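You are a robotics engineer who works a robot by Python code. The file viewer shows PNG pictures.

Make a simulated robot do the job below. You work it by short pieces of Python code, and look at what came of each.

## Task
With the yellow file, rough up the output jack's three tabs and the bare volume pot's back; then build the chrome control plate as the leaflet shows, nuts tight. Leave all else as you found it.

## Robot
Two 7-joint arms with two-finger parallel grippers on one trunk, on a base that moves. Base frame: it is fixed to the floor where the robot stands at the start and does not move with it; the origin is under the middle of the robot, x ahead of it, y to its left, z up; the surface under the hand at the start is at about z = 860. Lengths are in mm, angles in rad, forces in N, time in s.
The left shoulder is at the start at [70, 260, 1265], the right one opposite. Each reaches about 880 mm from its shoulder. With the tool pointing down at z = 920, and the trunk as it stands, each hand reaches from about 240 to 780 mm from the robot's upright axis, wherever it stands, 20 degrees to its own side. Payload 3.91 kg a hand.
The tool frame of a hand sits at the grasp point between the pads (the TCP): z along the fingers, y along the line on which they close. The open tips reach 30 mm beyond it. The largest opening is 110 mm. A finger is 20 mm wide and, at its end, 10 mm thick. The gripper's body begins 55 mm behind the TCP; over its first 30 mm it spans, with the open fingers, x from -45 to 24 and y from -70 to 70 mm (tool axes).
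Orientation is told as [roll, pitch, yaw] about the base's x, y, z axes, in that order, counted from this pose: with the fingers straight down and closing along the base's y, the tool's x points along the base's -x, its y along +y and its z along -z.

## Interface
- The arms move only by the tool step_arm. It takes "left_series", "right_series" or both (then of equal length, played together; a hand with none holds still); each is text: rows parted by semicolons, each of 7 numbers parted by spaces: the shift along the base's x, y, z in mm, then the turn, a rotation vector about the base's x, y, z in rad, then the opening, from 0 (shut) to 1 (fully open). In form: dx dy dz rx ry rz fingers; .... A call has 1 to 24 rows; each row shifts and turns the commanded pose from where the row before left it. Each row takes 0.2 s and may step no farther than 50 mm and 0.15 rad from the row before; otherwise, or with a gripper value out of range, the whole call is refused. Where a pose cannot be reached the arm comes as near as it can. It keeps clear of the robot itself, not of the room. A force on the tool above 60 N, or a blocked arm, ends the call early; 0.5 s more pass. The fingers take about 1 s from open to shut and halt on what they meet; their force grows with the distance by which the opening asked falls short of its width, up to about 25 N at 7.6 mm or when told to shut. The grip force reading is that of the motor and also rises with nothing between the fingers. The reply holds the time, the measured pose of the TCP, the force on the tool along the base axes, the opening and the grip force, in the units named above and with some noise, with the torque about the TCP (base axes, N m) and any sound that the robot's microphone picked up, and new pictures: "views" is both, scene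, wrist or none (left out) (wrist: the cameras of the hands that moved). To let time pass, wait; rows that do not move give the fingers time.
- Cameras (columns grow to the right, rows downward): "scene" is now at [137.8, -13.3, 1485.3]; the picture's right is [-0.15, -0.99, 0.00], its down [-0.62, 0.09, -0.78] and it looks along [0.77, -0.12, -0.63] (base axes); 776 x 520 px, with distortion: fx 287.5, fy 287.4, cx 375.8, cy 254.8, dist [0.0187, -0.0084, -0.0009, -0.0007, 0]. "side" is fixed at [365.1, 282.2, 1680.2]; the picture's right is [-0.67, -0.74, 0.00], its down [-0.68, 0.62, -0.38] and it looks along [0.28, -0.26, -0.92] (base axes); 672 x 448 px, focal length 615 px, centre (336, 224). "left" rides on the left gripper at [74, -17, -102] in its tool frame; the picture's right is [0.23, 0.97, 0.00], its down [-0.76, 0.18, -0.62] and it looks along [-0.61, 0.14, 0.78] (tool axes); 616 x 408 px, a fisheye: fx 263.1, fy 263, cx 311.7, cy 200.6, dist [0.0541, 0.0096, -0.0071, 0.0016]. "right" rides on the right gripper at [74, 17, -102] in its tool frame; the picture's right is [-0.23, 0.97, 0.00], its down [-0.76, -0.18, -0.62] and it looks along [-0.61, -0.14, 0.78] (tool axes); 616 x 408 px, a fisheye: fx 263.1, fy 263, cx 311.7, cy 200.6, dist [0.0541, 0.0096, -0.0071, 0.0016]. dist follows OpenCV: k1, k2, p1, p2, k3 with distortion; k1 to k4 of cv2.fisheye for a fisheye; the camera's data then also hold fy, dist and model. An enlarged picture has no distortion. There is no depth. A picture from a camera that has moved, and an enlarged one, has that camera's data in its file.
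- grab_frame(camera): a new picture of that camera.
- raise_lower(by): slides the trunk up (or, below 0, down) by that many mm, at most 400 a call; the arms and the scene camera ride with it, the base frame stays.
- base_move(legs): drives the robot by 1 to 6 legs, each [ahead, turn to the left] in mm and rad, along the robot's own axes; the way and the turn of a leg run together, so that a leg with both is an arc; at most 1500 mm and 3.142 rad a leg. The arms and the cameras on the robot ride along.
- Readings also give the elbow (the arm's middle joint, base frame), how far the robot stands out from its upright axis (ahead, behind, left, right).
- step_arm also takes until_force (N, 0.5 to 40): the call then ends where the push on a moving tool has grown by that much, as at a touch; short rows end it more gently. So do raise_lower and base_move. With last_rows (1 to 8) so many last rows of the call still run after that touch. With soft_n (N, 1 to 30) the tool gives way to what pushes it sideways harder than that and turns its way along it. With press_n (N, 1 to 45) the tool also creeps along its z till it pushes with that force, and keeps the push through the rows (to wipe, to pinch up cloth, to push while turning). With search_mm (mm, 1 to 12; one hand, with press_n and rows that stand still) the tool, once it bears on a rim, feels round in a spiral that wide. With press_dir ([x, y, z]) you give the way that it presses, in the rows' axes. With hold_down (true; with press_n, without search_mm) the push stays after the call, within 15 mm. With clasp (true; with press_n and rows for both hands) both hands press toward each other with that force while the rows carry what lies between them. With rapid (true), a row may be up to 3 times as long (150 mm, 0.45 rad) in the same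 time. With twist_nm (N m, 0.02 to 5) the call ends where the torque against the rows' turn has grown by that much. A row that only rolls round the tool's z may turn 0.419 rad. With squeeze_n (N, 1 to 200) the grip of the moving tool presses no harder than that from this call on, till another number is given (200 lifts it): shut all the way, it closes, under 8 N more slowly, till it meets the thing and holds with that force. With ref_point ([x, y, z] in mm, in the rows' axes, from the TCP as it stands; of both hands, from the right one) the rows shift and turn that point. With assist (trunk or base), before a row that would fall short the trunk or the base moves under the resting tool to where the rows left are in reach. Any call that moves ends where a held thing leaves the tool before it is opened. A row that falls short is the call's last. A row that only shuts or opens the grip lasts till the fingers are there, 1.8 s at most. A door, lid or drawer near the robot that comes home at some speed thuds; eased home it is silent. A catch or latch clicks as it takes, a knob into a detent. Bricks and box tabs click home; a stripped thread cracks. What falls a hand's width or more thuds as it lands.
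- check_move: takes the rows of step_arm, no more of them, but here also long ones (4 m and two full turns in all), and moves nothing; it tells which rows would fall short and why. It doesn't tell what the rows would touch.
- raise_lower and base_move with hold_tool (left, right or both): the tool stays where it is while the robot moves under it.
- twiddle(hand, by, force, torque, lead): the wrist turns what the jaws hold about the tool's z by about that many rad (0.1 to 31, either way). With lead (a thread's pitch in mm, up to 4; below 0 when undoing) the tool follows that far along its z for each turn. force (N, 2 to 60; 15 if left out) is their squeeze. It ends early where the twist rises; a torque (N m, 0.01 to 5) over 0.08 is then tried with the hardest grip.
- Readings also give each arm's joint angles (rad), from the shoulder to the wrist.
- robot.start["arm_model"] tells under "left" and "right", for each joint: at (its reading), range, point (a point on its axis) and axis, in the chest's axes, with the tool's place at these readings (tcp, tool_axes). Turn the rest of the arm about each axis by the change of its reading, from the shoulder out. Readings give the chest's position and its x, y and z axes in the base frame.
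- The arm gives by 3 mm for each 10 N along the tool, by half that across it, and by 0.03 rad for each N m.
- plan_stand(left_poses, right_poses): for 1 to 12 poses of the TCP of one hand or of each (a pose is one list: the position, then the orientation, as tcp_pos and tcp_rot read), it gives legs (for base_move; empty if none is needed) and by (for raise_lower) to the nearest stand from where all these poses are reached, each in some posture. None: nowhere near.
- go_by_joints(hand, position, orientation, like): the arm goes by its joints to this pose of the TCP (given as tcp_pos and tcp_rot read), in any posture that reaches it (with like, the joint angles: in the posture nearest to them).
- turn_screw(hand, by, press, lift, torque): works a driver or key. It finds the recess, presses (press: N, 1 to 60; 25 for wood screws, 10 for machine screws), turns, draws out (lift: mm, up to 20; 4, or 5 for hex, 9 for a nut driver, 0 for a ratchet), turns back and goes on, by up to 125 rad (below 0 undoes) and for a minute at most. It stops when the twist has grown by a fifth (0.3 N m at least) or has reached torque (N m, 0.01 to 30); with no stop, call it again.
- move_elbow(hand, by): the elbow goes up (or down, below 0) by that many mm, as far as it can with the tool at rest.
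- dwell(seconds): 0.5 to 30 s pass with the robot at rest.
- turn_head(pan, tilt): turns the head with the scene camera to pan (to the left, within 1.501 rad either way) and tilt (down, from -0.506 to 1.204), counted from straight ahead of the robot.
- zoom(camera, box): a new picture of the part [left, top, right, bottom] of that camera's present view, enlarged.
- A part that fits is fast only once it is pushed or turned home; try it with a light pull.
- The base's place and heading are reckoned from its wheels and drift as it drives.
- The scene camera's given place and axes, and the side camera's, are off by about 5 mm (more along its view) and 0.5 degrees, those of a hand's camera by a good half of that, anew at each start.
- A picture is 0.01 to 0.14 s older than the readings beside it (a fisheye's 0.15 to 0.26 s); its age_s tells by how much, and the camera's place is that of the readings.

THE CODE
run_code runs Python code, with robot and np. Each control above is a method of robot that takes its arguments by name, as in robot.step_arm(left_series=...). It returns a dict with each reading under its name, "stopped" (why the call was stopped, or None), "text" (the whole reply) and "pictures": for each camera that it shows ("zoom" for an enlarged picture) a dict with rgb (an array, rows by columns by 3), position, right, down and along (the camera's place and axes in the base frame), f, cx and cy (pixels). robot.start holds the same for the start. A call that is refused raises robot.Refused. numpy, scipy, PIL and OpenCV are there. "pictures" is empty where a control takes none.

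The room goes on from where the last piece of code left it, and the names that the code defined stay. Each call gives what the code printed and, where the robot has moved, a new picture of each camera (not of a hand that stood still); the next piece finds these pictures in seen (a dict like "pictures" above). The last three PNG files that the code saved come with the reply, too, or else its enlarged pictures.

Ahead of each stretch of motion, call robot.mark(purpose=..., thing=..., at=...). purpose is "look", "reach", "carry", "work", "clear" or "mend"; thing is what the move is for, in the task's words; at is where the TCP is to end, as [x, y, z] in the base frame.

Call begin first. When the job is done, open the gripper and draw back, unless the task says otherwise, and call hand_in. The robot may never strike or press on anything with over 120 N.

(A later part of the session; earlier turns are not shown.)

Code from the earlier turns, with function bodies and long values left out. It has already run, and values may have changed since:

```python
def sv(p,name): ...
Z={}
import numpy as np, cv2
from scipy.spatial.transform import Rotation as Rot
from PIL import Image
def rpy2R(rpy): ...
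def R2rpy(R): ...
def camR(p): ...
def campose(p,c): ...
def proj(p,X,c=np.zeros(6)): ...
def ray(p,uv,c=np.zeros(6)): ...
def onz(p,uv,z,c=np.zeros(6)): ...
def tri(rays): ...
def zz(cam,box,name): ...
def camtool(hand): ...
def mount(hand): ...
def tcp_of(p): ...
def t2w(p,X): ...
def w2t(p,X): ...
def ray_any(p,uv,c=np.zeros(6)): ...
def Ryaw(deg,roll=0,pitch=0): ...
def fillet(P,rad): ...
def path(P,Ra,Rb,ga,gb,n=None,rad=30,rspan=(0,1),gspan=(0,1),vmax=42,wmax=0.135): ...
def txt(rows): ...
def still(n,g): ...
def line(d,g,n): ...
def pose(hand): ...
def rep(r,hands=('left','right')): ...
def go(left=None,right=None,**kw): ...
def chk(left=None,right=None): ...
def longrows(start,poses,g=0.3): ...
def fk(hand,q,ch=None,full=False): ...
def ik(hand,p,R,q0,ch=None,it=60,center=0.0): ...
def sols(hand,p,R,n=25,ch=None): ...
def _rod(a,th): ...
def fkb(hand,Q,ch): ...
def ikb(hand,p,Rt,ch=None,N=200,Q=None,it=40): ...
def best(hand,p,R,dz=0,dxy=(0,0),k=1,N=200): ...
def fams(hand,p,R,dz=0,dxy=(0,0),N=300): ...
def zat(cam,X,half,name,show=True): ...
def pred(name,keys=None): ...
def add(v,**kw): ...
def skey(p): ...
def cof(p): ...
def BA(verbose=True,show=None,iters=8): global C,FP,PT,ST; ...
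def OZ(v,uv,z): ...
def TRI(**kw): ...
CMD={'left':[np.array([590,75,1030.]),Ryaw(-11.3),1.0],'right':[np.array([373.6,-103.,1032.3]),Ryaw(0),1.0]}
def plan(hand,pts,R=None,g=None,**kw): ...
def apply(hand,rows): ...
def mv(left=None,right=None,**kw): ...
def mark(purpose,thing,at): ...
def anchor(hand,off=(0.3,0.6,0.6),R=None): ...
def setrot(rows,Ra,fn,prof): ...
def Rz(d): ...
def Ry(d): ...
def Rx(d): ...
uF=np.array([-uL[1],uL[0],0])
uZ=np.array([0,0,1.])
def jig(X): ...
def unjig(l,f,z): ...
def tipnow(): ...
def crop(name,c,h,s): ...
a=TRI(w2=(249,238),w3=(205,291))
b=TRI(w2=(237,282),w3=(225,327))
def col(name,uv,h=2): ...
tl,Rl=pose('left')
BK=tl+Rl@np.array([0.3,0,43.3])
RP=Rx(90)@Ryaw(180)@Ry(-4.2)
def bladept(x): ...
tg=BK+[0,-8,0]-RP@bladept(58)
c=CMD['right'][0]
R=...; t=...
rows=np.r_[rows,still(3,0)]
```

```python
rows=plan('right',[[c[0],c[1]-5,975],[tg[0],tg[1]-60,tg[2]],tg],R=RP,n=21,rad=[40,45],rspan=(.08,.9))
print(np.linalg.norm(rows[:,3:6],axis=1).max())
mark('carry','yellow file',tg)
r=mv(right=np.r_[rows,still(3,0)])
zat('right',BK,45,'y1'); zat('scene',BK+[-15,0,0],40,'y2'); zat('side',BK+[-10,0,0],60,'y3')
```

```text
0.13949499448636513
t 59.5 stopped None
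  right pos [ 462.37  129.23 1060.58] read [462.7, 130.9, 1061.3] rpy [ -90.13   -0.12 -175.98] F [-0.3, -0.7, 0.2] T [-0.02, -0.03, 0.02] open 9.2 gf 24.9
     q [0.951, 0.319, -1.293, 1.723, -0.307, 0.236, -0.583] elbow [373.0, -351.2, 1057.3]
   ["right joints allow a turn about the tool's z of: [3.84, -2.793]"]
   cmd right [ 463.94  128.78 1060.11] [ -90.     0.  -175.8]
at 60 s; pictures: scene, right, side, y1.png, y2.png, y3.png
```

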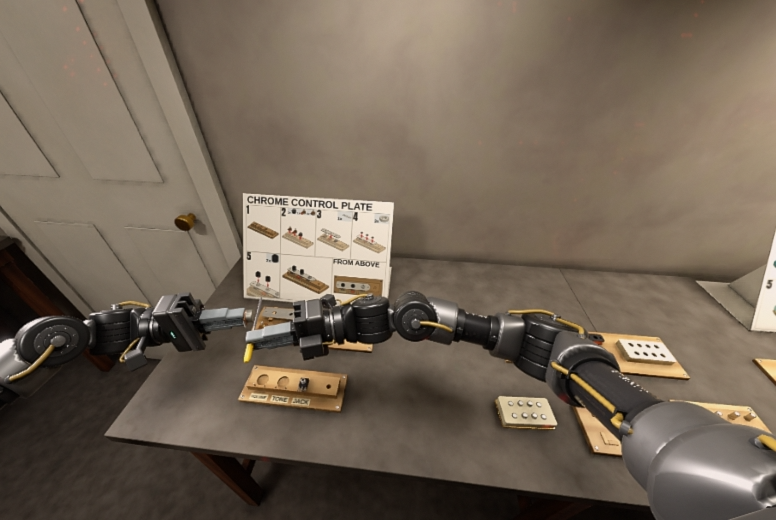

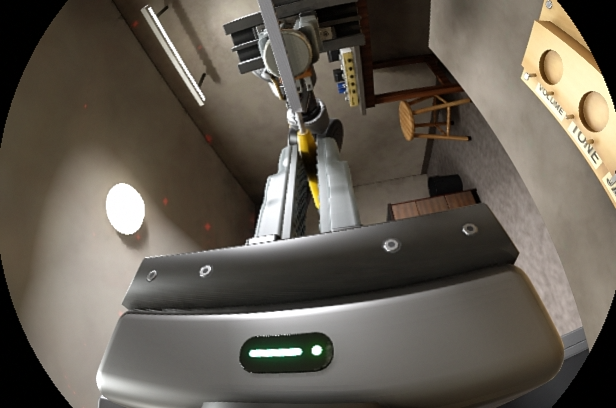

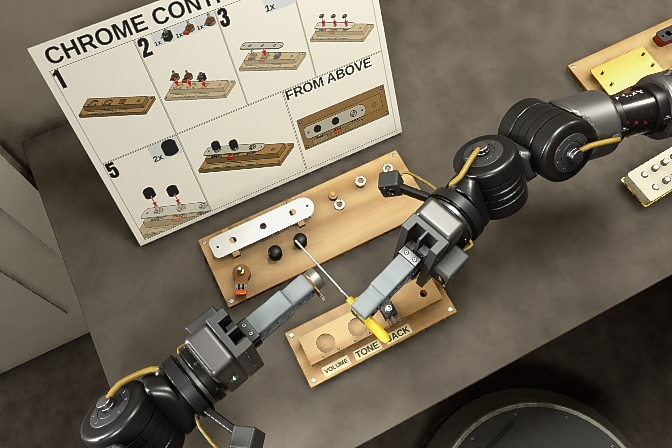

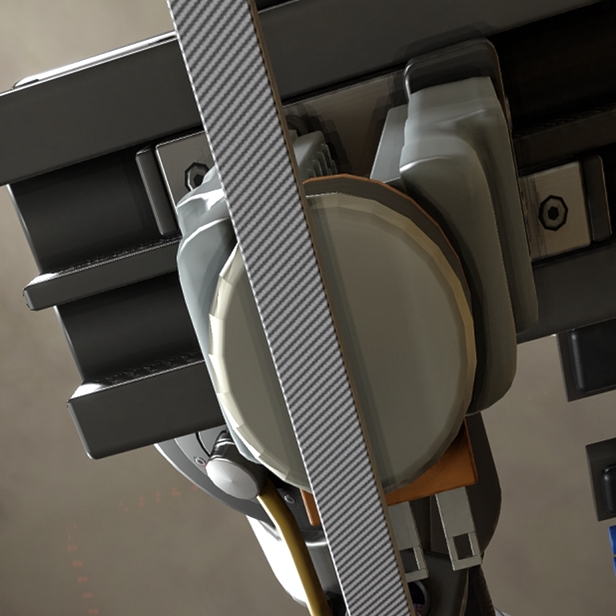

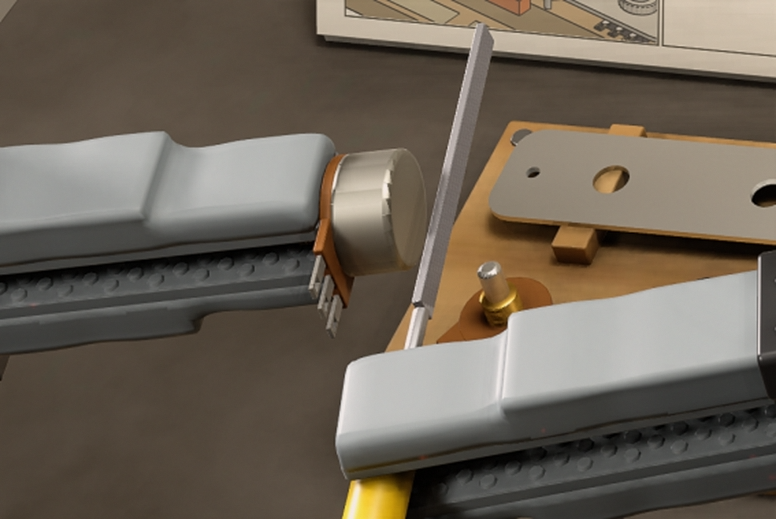

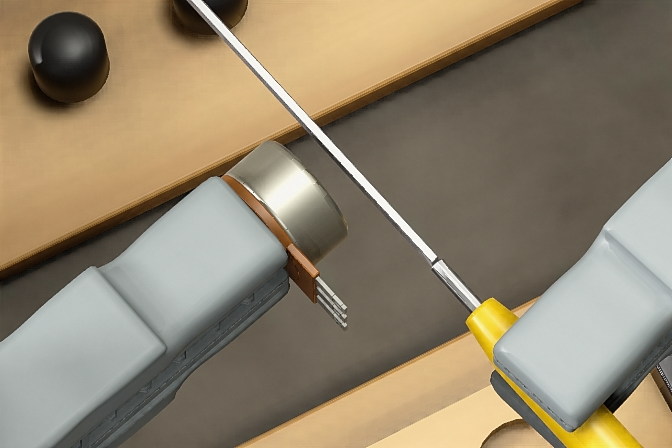

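```python
mark('work',"bare volume pot's back",CMD['right'][0]+[0,8,0])
r=mv(right=np.r_[line([2,4,0],0,1),line([0,7,0],0,7)],until_force=1.5)
CMD['right'][0]=pose('right')[0]
X=np.array([1.,0,0])
rows=np.r_[still(1,0),line(X*11,0,2),line(-X*20,0,3),line(X*20,0,3),line(-X*20,0,3),line(X*20,0,3),line(-X*20,0,3),line(X*20,0,3),still(3,0)]
r=mv(right=rows,press_n=2.2); rep(r,['left'])
zat('right',BK,45,'z1'); zat('scene',BK+[-15,0,0],40,'z2'); zat('side',BK+[-10,0,0],60,'z3')
```

```text
t 61.4 stopped stopped in row 7 (right hand): the force on the tool changed by as much as was asked; the commanded pose now lies on the row's line, as far along as the tool got
  right pos [ 464.69  135.86 1061.08] read [464.8, 136.7, 1062.5] rpy [ -90.06   -0.21 -175.92] F [0.4, 0.1, 0.2] T [0.01, 0.02, -0.03] open 9.2 gf 24.8
     q [0.955, 0.302, -1.293, 1.702, -0.309, 0.236, -0.585] elbow [378.7, -346.5, 1058.5]
   ["right joints allow a turn about the tool's z of: [4.014, -2.793]", "stopped in row 7 (right hand): the force on the tool changed by as much as was asked; the commanded pose now lies on the row's line, as far along as the tool got"]
   cmd right [ 465.94  139.78 1060.11] [ -90.     0.  -175.8]
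t 66.3 stopped None
  right pos [ 476.03  139.7  1060.82] read [476.8, 140.9, 1061.6] rpy [ -89.98   -0.2  -176.  ] F [-0.5, -2.7, -0.3] T [-0.01, 0.04, -0.05] open 9.2 gf 24.5
     q [0.962, 0.284, -1.281, 1.66, -0.323, 0.258, -0.588] elbow [378.5, -338.7, 1060.0]
   ["right joints allow a turn about the tool's z of: [4.014, -2.967]"]
   cmd right [ 475.69  135.86 1061.08] [ -90.     0.  -175.8]
t 66.3 stopped None
  left pos [ 520.51  207.59 1060.11] read [521.0, 205.9, 1059.6] rpy [-89.8    0.03  -0.21] F [1.2, 2.0, 0.1] T [0.0, 0.03, 0.02] open 7.6 gf 25.4
     q [0.752, 0.876, -0.784, 1.616, -0.756, 0.843, 2.367] elbow [265.1, 540.8, 1088.9]
   ["right joints allow a turn about the tool's z of: [4.014, -2.967]"]
at 66 s; pictures: scene, right, side, z1.png, z2.png, z3.png
```

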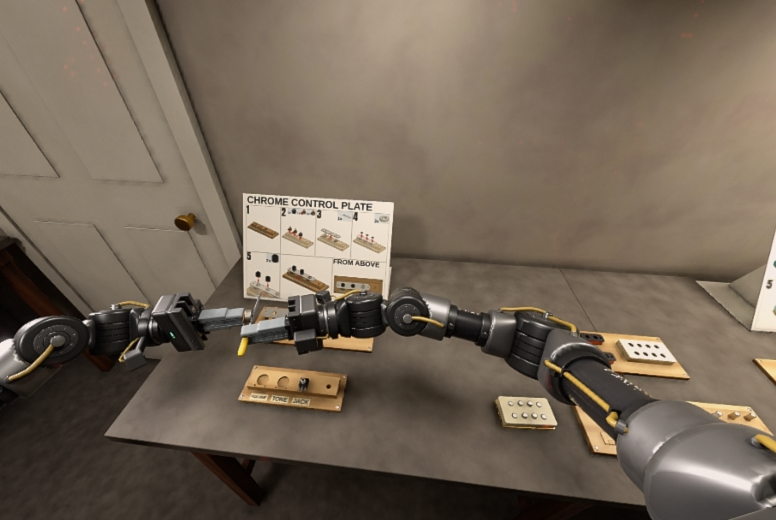

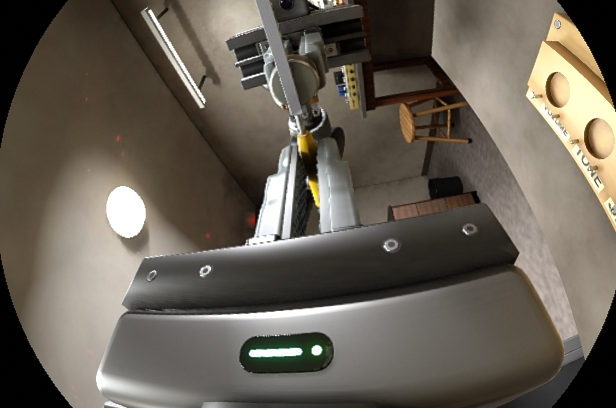

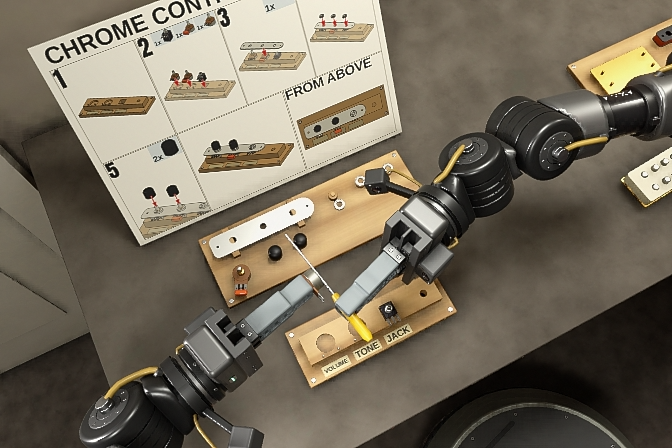

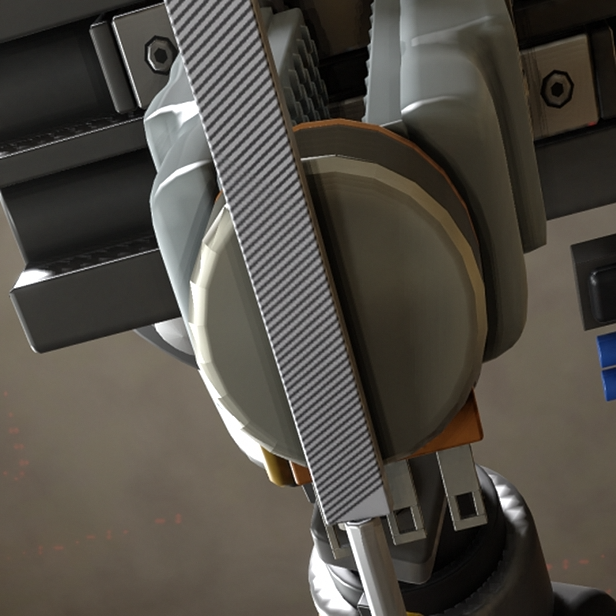

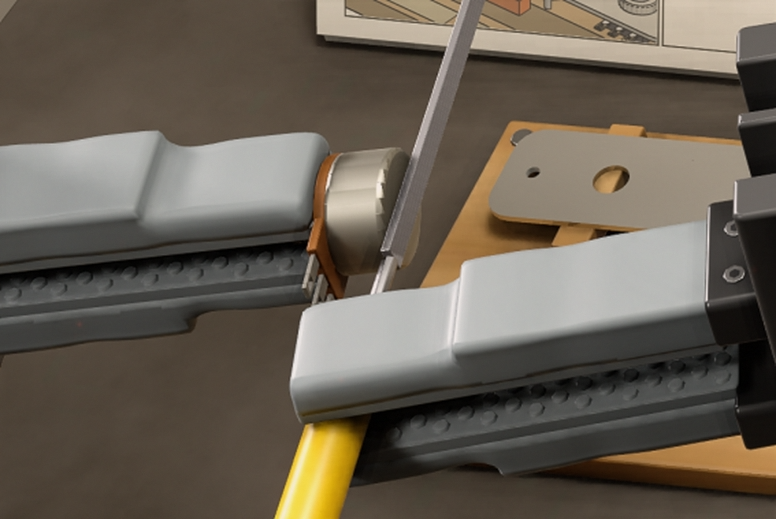

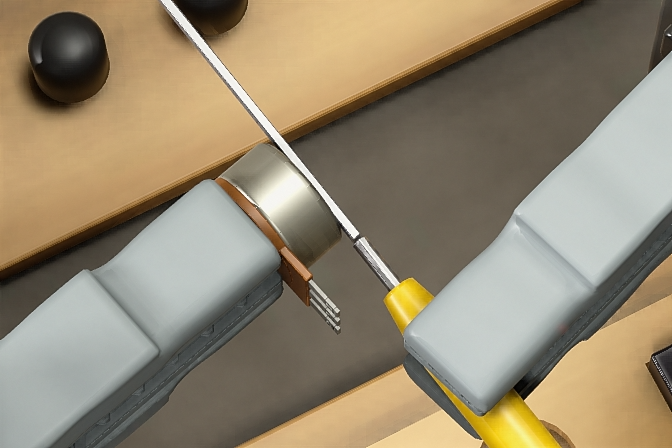

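```python
t,R=pose('right'); CMD['right'][0]=t.copy()
def rot_about(hand,P,Rnew,n,shift=(0,0,0),g=0):
    t,R,_=CMD[hand]; D=Rnew@R.T; t2=P+D@(t-P)+np.array(shift)
    return np.array([list((t2-t)/n)+list(Rot.from_matrix(D).as_rotvec()/n)+[g]]*n)
RP=CMD['right'][1]@Ry(-3.0)
rows=np.r_[rot_about('right',np.array([520,164.3,1060]),RP,3,shift=(-20,0,7.5)),line(X*20,0,3),line(-X*20,0,3),line(X*20,0,3),line(-X*20,0,3),line(X*20,0,3),still(3,0)]
r=mv(right=rows,press_n=2.0); rep(r,['left'])
zat('right',BK,45,'z1b'); zat('scene',BK+[-15,0,0],40,'z2b'); zat('side',BK+[-10,0,0],60,'z3b')
```

```text
t 70.8 stopped None
  right pos [ 477.02  138.95 1068.82] read [476.8, 140.5, 1069.9] rpy [ -90.04   -0.28 -172.82] F [-1.7, -2.7, 0.7] T [0.0, 0.0, -0.09] open 9.2 gf 25.0
     q [0.991, 0.272, -1.272, 1.623, -0.365, 0.33, -0.579] elbow [388.3, -332.3, 1067.8]
   ["right joints allow a turn about the tool's z of: [4.014, -2.967]"]
   cmd right [ 477.37  137.43 1068.32] [ -90.     0.  -172.8]
t 70.8 stopped None
  left pos [ 520.62  207.78 1059.95] read [521.2, 206.1, 1059.4] rpy [-89.78   0.05  -0.15] F [0.8, 3.3, -0.2] T [0.04, 0.0, 0.03] open 7.6 gf 25.2
     q [0.752, 0.878, -0.784, 1.616, -0.756, 0.843, 2.367] elbow [265.1, 540.8, 1088.9]
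   ["right joints allow a turn about the tool's z of: [4.014, -2.967]"]
at 71 s; pictures: scene, right, side, z1b.png, z2b.png, z3b.png
```

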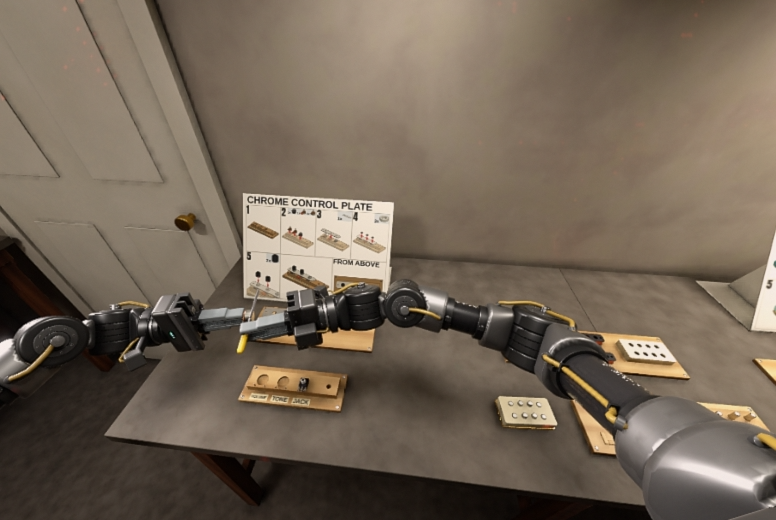

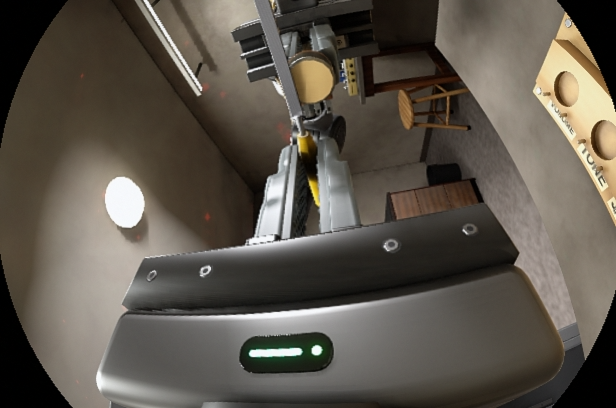

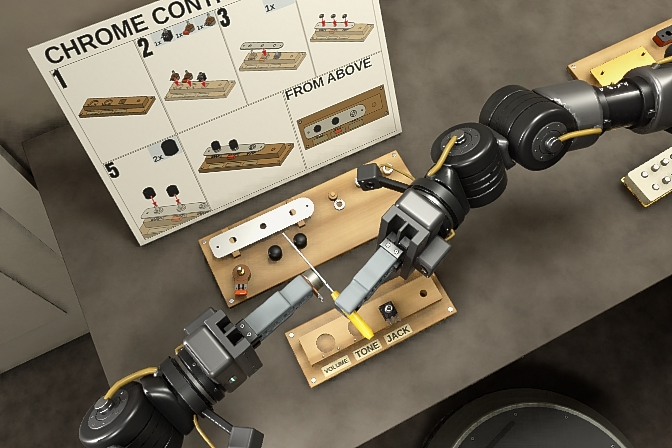

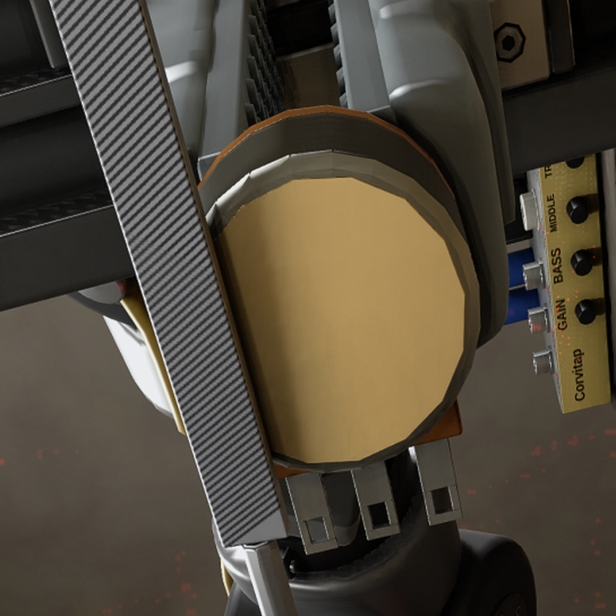

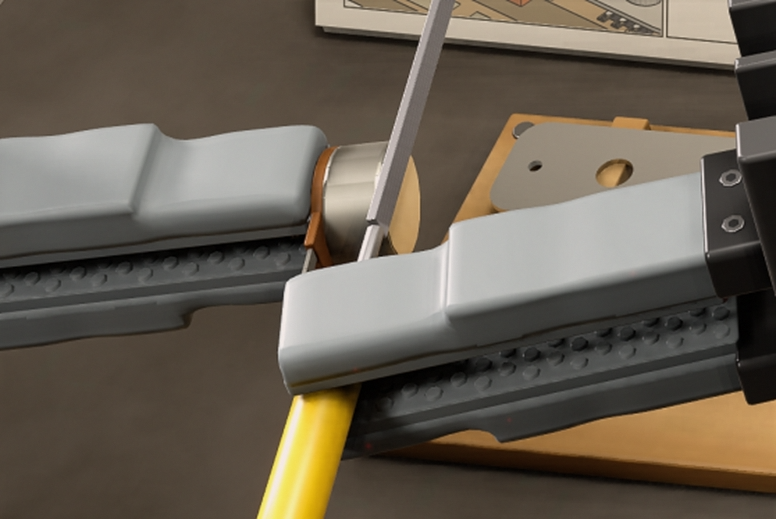

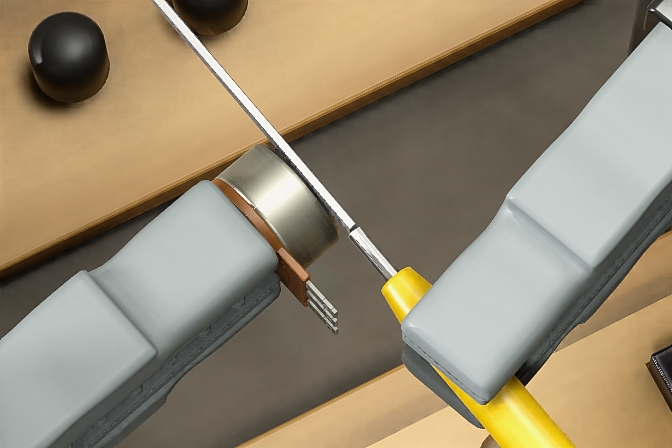

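```python
t,R=pose('right'); CMD['right'][0]=t.copy()
rows=np.r_[line([-20,0,-14.5],0,3),line(X*20,0,3),line(-X*20,0,3),line(X*20,0,3),line(-X*14,0,2),still(2,0)]
r=mv(right=rows,press_n=2.0)
t,R=pose('right'); CMD['right'][0]=t.copy()
zat('right',BK,45,'z1c'); zat('scene',BK+[10,-5,0],50,'z2c'); zat('side',BK+[10,-5,0],75,'z3c')
print(col('z1b',(360,320),8))
```

```text
t 74.3 stopped None
  right pos [ 462.97  140.29 1053.75] read [463.4, 140.4, 1054.5] rpy [ -90.08   -0.24 -172.92] F [0.6, -2.1, -0.8] T [-0.03, -0.03, -0.09] open 9.2 gf 25.3
     q [0.953, 0.278, -1.281, 1.649, -0.356, 0.305, -0.609] elbow [378.5, -335.6, 1055.4]
   ["right joints allow a turn about the tool's z of: [4.014, -2.967]"]
   cmd right [ 463.02  138.95 1054.32] [ -90.     0.  -172.8]
[175. 144.  89.]
at 74 s; pictures: scene, right, side, z1c.png, z2c.png, z3c.png
```

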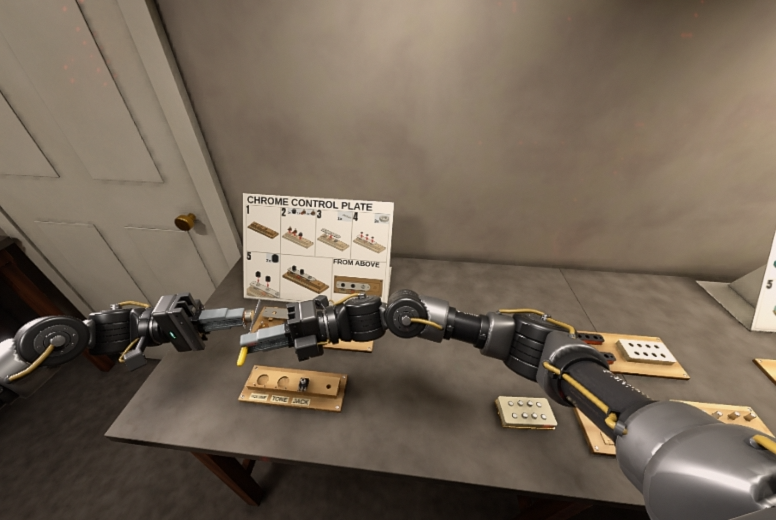

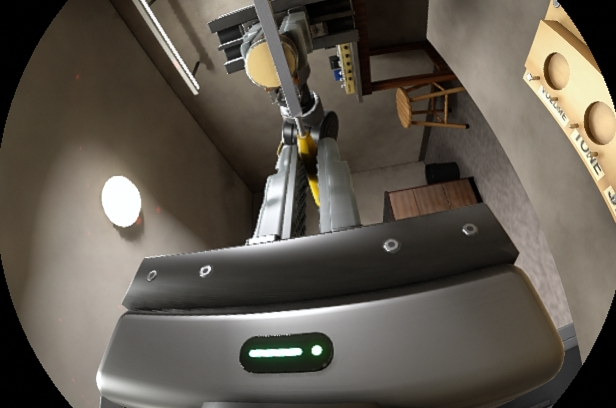

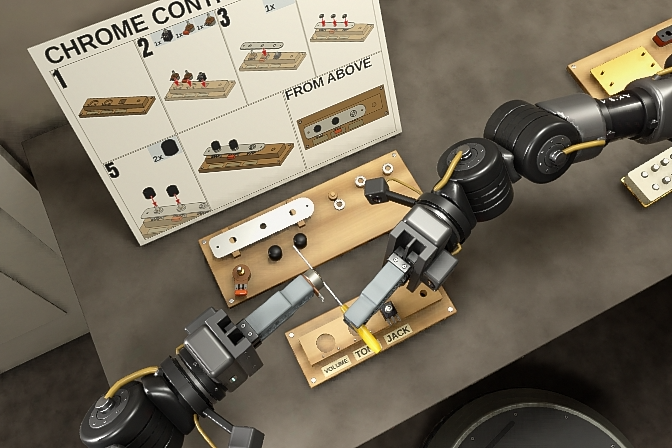

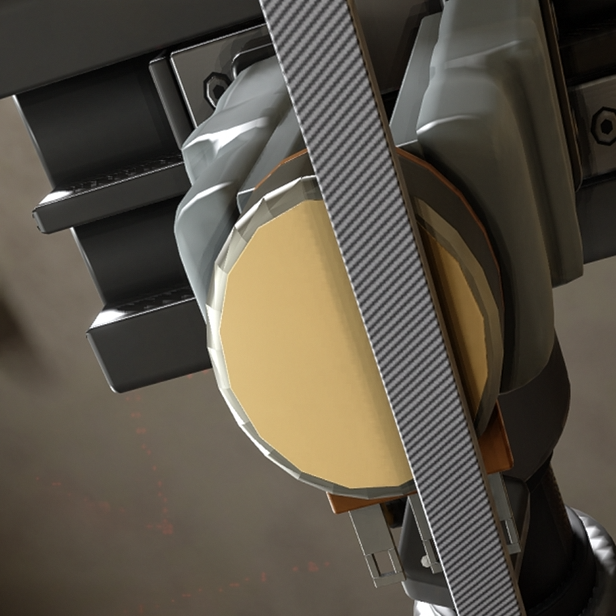

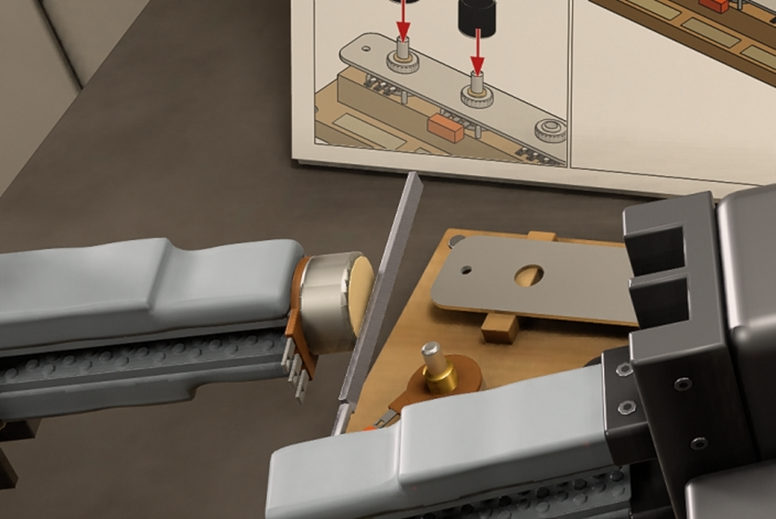

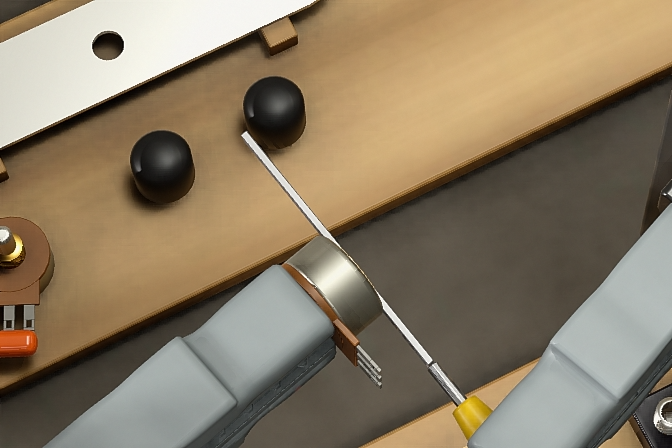

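```python
def on_tool_plane(v,uv,ref,axis,val):
    t,R=tcp_of(Z[ref]); o,d=ray(Z[v],uv,cof(Z[v])); o=R.T@(o-t); d=R.T@d; return o+d*(val-o[axis])/d[axis]
a=on_tool_plane('z3c',(244.5,133.5),'z1c',1,-3.2); b=on_tool_plane('z3c',(431.5,363.5),'z1c',1,-3.0); print(a,b,np.degrees(np.arctan2(b[2]-a[2],a[0]-b[0])))
a=on_tool_plane('y3',(195,0),'y1',1,-3.2); b=on_tool_plane('y3',(435,263),'y1',1,-3.0); print(a,b,np.degrees(np.arctan2(b[2]-a[2],a[0]-b[0])))
print(w2t(Z['z1c'],TRI(z2c=(413,172),z3c=(244.5,133.5))),w2t(Z['z1c'],TRI(z2c=(344,401),z3c=(431.5,363.5))))
```

```text
[102.35  -3.2    5.79] [30.82 -3.   19.37] 10.756617300894856
[100.13  -3.2   18.39] [31.15 -3.   24.  ] 4.6444399839239585
[[102.23  -3.48   5.9 ]] [[30.83 -2.72 19.37]]
at 74 s; pictures: none, as the robot has not moved
```

```python
def bladept(x): return np.array([x,-0.3,26.4-0.19*x])
YB=255+6
RD=Ryaw(YB)@Ry(-12.0)
tg=np.array([425,-125,0.]); tg[2]=860+(RD@np.array([10,0,30.]))[2]*-1+4.0; print(tg)
c=CMD['right'][0]
rows=plan('right',[[c[0],c[1]-60,c[2]],[tg[0],tg[1],960],tg],R=RD,n=21,rad=[45,50],rspan=(.1,.88))
t,R=CMD['right'][0].copy(),CMD['right'][1].copy()
for w in rows:
    t=t+w[:3];R=Rot.from_rotvec(w[3:6]).as_matrix()@R; print(t.round(),(t+R@bladept(102)).round(),(t+R@bladept(-40)).round(),round(np.linalg.norm(w[3:6]),3))
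rows=np.r_[rows,still(2,0)]; chk(right=rows)
```

```text
[ 425.   -125.    895.42]
[ 463.  134. 1054.] [ 563.  154. 1054.] [ 419.  163. 1054.] 0.0
[ 463.  125. 1054.] [ 563.  145. 1054.] [ 419.  154. 1054.] 0.0
[ 463.  114. 1053.] [ 562.  138. 1056.] [ 418.  141. 1051.] 0.074
[ 462.  100. 1052.] [ 560.  130. 1058.] [ 416.  124. 1046.] 0.096
[ 461.   84. 1050.] [ 557.  120. 1059.] [ 414.  105. 1039.] 0.11
[ 460.   67. 1045.] [ 551.  110. 1057.] [ 412.   83. 1030.] 0.123
[ 457.   49. 1039.] [ 544.  100. 1053.] [ 410.   60. 1019.] 0.134
[ 454.   30. 1031.] [ 535.   89. 1046.] [ 407.   35. 1007.] 0.143
[ 450.   10. 1022.] [ 525.   78. 1036.] [405.   9. 994.] 0.149
[ 446.  -10. 1012.] [ 514.   65. 1026.] [404. -18. 982.] 0.153
[ 442.  -31. 1003.] [ 503.   51. 1014.] [404. -45. 971.] 0.154
[439. -51. 994.] [ 491.   37. 1000.] [404. -71. 960.] 0.152
[435. -70. 985.] [480.  21. 986.] [405. -97. 951.] 0.147
[432. -89. 976.] [469.   6. 972.] [ 406. -121.  943.] 0.139
[ 429. -104.  964.] [460.  -8. 954.] [ 408. -141.  932.] 0.13
[ 427. -115.  950.] [452. -18. 934.] [ 410. -155.  920.] 0.118
[ 426. -122.  935.] [446. -24. 914.] [ 413. -164.  907.] 0.104
[ 425. -124.  922.] [442. -27. 896.] [ 416. -169.  896.] 0.09
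[ 425. -125.  910.] [440. -28. 882.] [ 417. -171.  886.] 0.038
[ 425. -125.  902.] [440. -28. 874.] [ 417. -171.  877.] 0.0
[ 425. -125.  895.] [440. -28. 867.] [ 417. -171.  870.] 0.0
every row is in reach
at 74 s; pictures: scene, side
```

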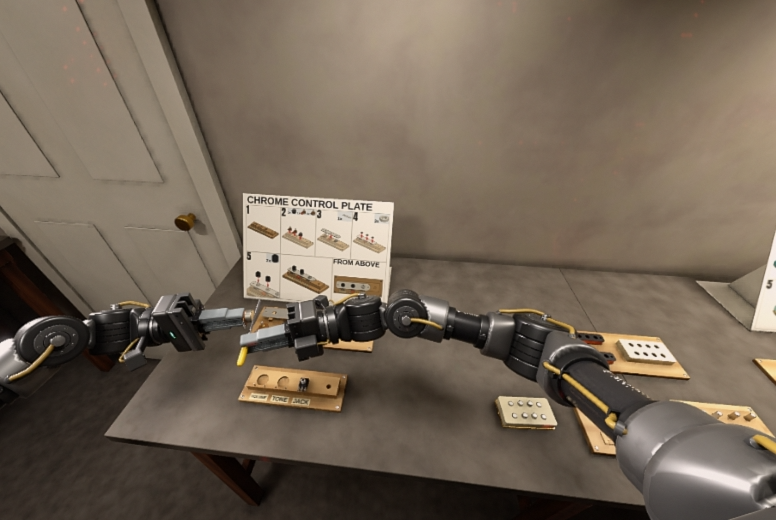

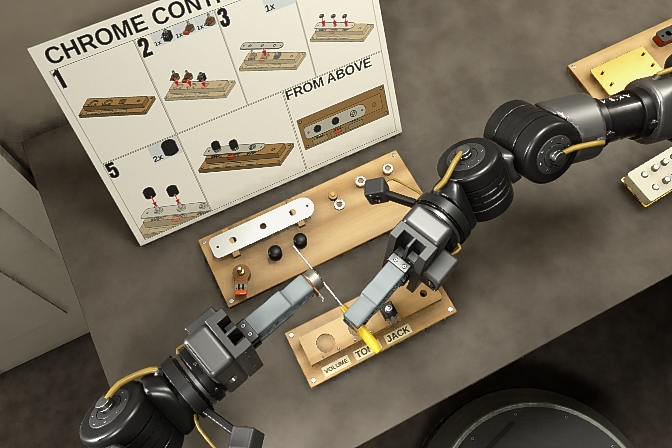

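```python
YB=249
RD=Ryaw(YB)@Ry(-12.0); tg=np.array([412,-122,895.5])
rows=plan('right',[[c[0],c[1]-60,c[2]],[tg[0],tg[1],960],tg],R=RD,n=22,rad=[45,50],rspan=(.1,.9)); print(np.linalg.norm(rows[:,3:6],axis=1).max())
mark('mend','yellow file',tg-[0,0,4])
r=mv(right=rows)
r=mv(right=line([0,0,-6],0,4),until_force=3)
zat('side',[425,-85,865],75,'A1'); zat('scene',[425,-95,865],50,'A2')
```

```text
0.13499950952341286
t 79.1 stopped None
  right pos [ 411.03 -122.28  897.04] read [412.5, -120.8, 897.1] rpy [   0.22  -11.81 -111.02] F [-1.1, 0.1, 0.2] T [-0.01, -0.01, 0.02] open 9.2 gf 25.1
     q [1.665, 0.089, -2.124, 1.916, -1.201, 0.023, -0.993] elbow [447.9, -269.0, 1283.5]
   ["right joints allow a turn about the tool's z of: [4.014, -2.094]"]
   cmd right [ 412.  -122.   895.5] [  -0.  -12. -111.]
t 80.2 stopped None
  right pos [ 411.88 -120.93  891.38] read [411.5, -120.7, 892.2] rpy [   0.12  -11.82 -111.01] F [-0.6, 0.8, 1.6] T [-0.03, 0.08, -0.03] open 9.2 gf 26.0
     q [1.653, 0.087, -2.129, 1.906, -1.197, 0.014, -1.0] elbow [449.3, -267.4, 1275.6]
   ["right joints allow a turn about the tool's z of: [4.014, -2.094]"]
   cmd right [ 412.  -122.   889.5] [  -0.  -12. -111.]
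at 80 s; pictures: scene, right, side, A1.png, A2.png
```

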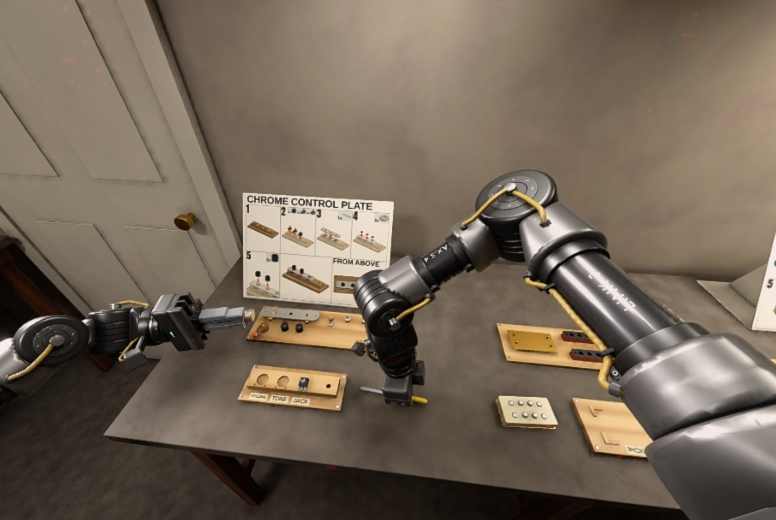

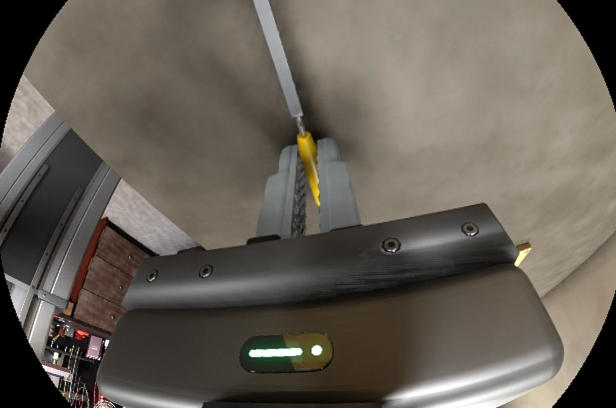

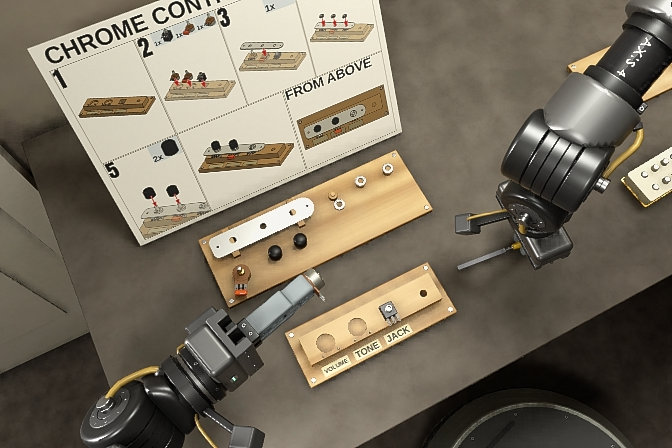

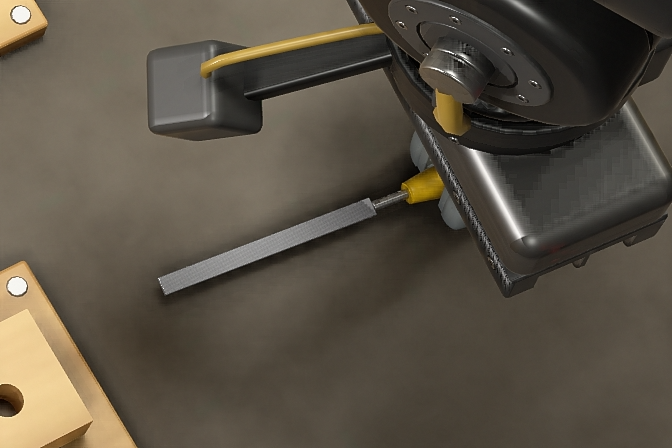

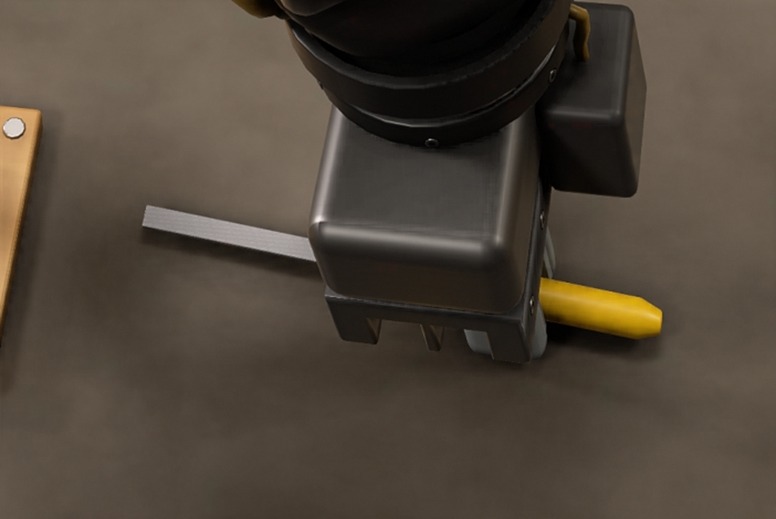

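```python
t,R=pose('right'); CMD['right'][0]=np.array([412,-122,889.5])
dv=np.array([np.cos(np.radians(69)),np.sin(np.radians(69)),0])
old=t+R@np.array([0,0,25.2]); new=old+dv*43.0; RG=Ryaw(YB)@Ry(-2.5); tg=new+dv*1.2+[0.3,-0.8,0]; tg[2]=890.2; print(tg)
mark('mend','yellow file',tg)
c=CMD['right'][0]
rows=np.r_[line([0,0,0.8],16/110,1),still(1,24/110)]
apply('right',rows); r2=plan('right',[(CMD['right'][0]+tg)/2+[0,0,5],tg],R=RG,g=20/110,n=5,rad=20,gspan=(.6,1)); apply('right',-rows*np.array([1,1,1,1,1,1,-1]))
r=mv(right=np.r_[rows,r2,still(2,20/110)])
zat('right',t2w({**Z['z1c'],**robot.grab_frame(camera='right')['pictures']['right']},[10,0,27])[0],70,'B1'); zat('side',[435,-65,865],55,'B2')
```

```text
[426.22 -85.3  890.2 ]
t 82.8 stopped None
  right pos [425.1  -84.95 891.  ] read [425.0, -84.5, 892.4] rpy [   0.18   -2.6  -110.91] F [-0.1, -0.4, -0.5] T [0.02, -0.03, 0.02] open 20.3 gf 0.1
     q [1.646, 0.106, -2.094, 1.897, -1.1, -0.066, -1.026] elbow [444.8, -272.0, 1276.2]
   ["right joints allow a turn about the tool's z of: [4.014, -2.094]"]
   cmd right [426.22 -85.3  890.2 ] [   0.    -2.5 -111. ]
at 83 s; pictures: scene, right, side, B1.png, B2.png
```

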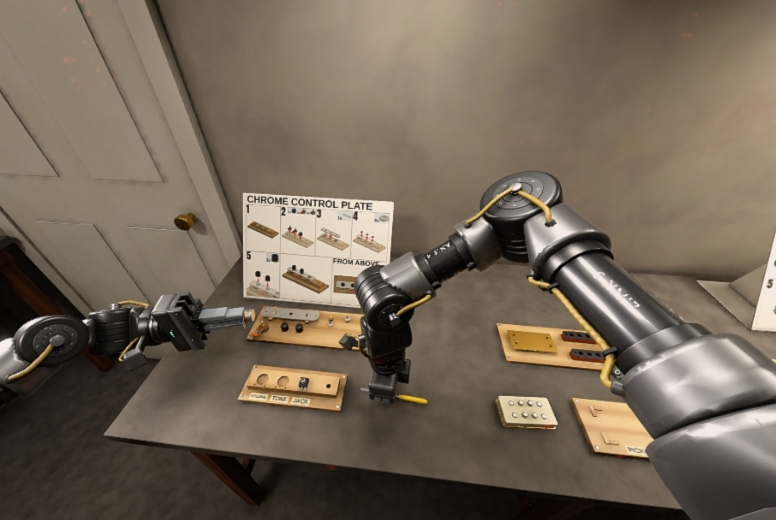

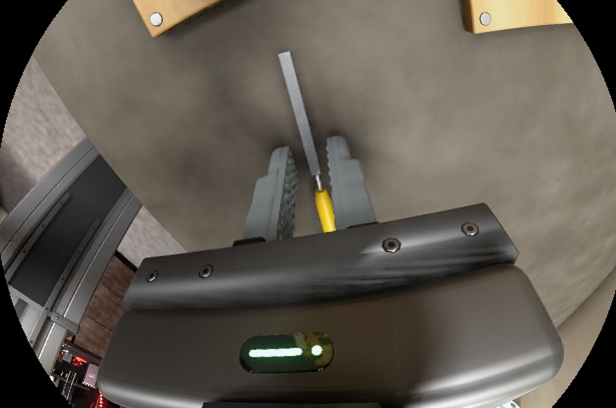

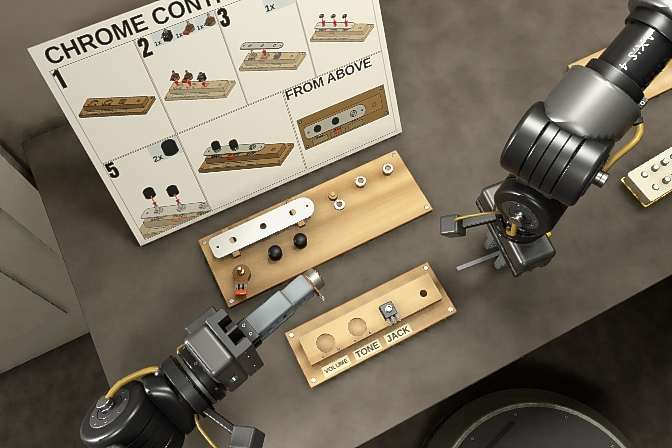

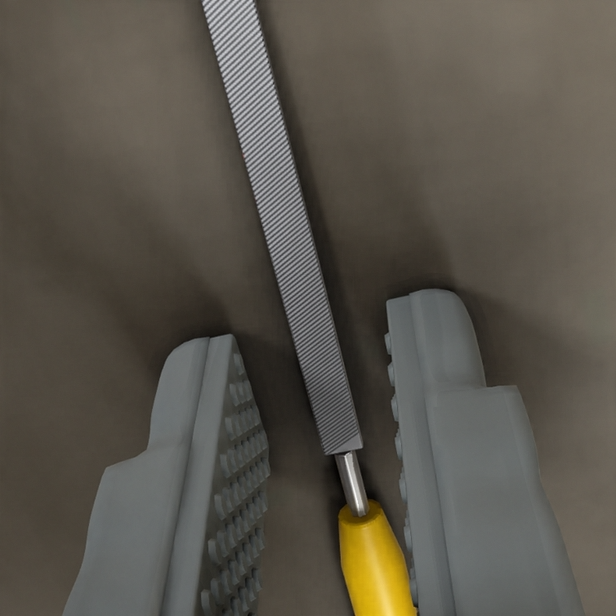

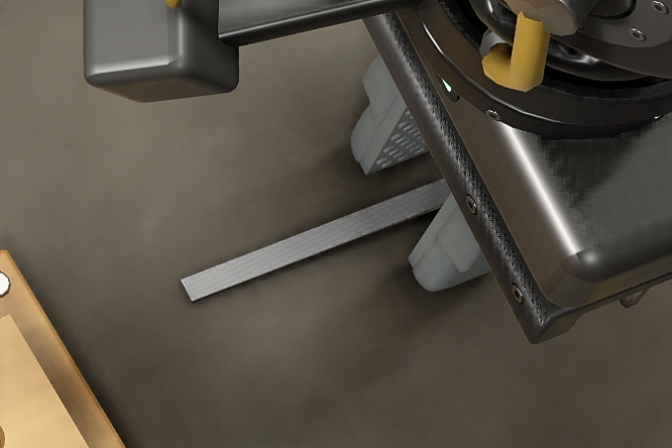

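```python
p=Z['B1']; print('heel',w2t(p,OZ('B1',(342.5,451),865.2)),'tip',w2t(p,OZ('B2',(186,290),862.2)))
r=mv(right=np.r_[line([0,0,-0.5],10/110,1),still(2,0)])
pp=robot.grab_frame(camera='right')['pictures']['right']; pp['cam']='right'
zat('right',t2w(pp,[30,0,27])[0],70,'B3'); zat('side',[435,-65,865],55,'B4')
```

```text
heel [[-10.35   0.26  26.3 ]] tip [[61.87  0.31 26.03]]
t 84.0 stopped None
  right pos [424.49 -84.75 890.74] read [425.2, -84.6, 890.7] rpy [   0.27   -2.57 -111.07] F [0.2, -0.5, 0.4] T [-0.03, 0.03, -0.01] open 4.8 gf 25.1
     q [1.644, 0.106, -2.096, 1.897, -1.098, -0.068, -1.025] elbow [452.0, -274.6, 1273.6]
   ["right joints allow a turn about the tool's z of: [4.014, -2.094]"]
   cmd right [426.22 -85.3  889.7 ] [   0.    -2.5 -111. ]
at 84 s; pictures: scene, right, side, B3.png, B4.png
```

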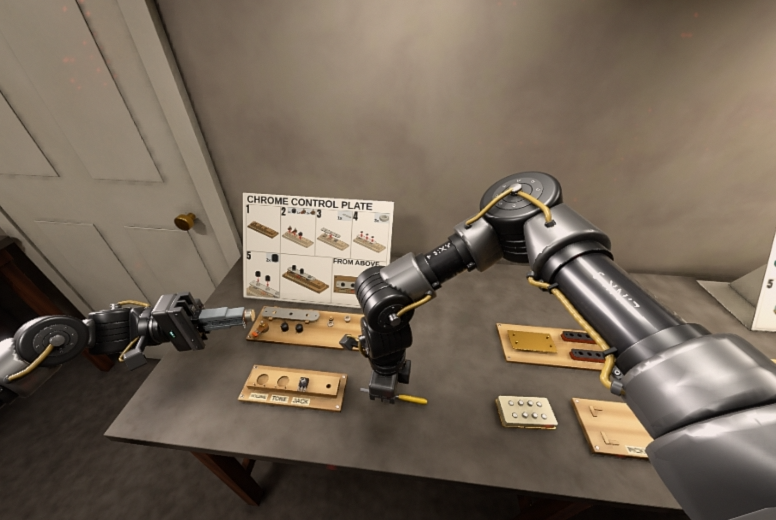

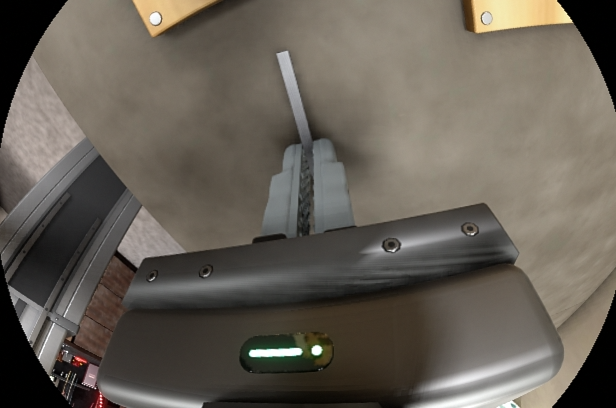

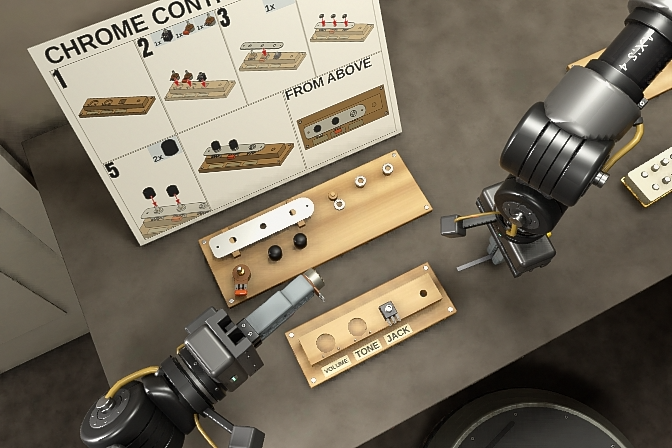

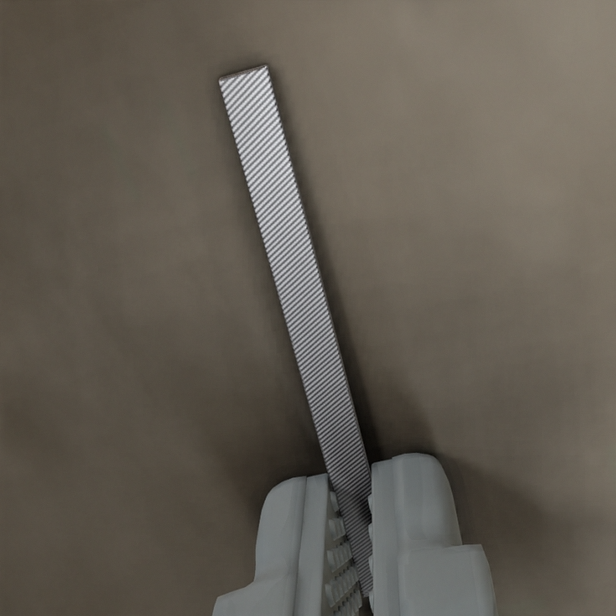

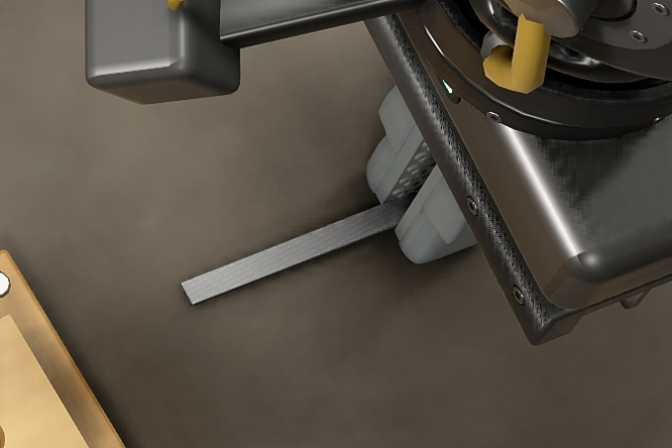

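```python
TIP=np.array([61.9,0.0,28.0]); RT=Ryaw(YB)@Ry(-0.5)
offR=np.array([-0.9,0.9,1.0])
tg=unjig(20,12.6,896.0)-RT@TIP-offR; print(tg)
c=CMD['right'][0]
rr=plan('right',[[c[0],c[1],942],[tg[0],tg[1],942],tg],R=RT,n=15,rad=[35,18])
rl=plan('left',[[512,270,1020],[505,262,985]],R=Ryaw(-15),n=15,rad=40)
print(np.linalg.norm(rl[:,3:6],axis=1).max())
rr=np.r_[rr,still(3,0)];rl=np.r_[rl,still(3,0)]; chk(left=rl,right=rr)
mark('carry','yellow file',tg)
r=mv(left=rl,right=rr); print('tip',tipnow())
zat('right',unjig(0,10,891),55,'C1'); zat('scene',unjig(0,10,891),26,'C2'); zat('left',t2w({**robot.grab_frame(camera='left')['pictures']['left'],'cam':'left'},[5,0,30])[0],46,'C3')
```

```text
[436.05  55.35 923.54]
0.12990291864566328
every row is in reach
t 87.7 stopped None
  left pos [505.2  262.77 985.42] read [505.8, 262.7, 984.6] rpy [  0.14   0.18 -14.86] F [0.0, -0.6, -1.0] T [0.0, 0.0, 0.02] open 7.6 gf 25.3
     q [1.761, 0.621, -1.932, 1.868, -1.293, 0.075, 2.538] elbow [392.5, 459.7, 1313.9]
  right pos [437.01  55.54 924.46] read [435.8, 56.8, 924.3] rpy [  -0.06   -0.57 -110.95] F [0.5, -0.8, -0.4] T [-0.02, -0.01, -0.01] open 4.8 gf 24.7
     q [1.672, -0.204, -1.993, 1.581, -1.134, 0.101, -0.993] elbow [434.3, -154.5, 1286.4]
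   ["left joints allow a turn about the tool's z of: [5.585, -0.349]", "right joints allow a turn about the tool's z of: [4.014, -2.269]"]
   cmd left [505. 262. 985.] [ -0.   0. -15.]
   cmd right [436.05  55.35 923.54] [   0.    -0.5 -111. ]
tip [ 19.77  10.7  895.85]
at 88 s; pictures: scene, right, left, side, C1.png, C2.png, C3.png
```

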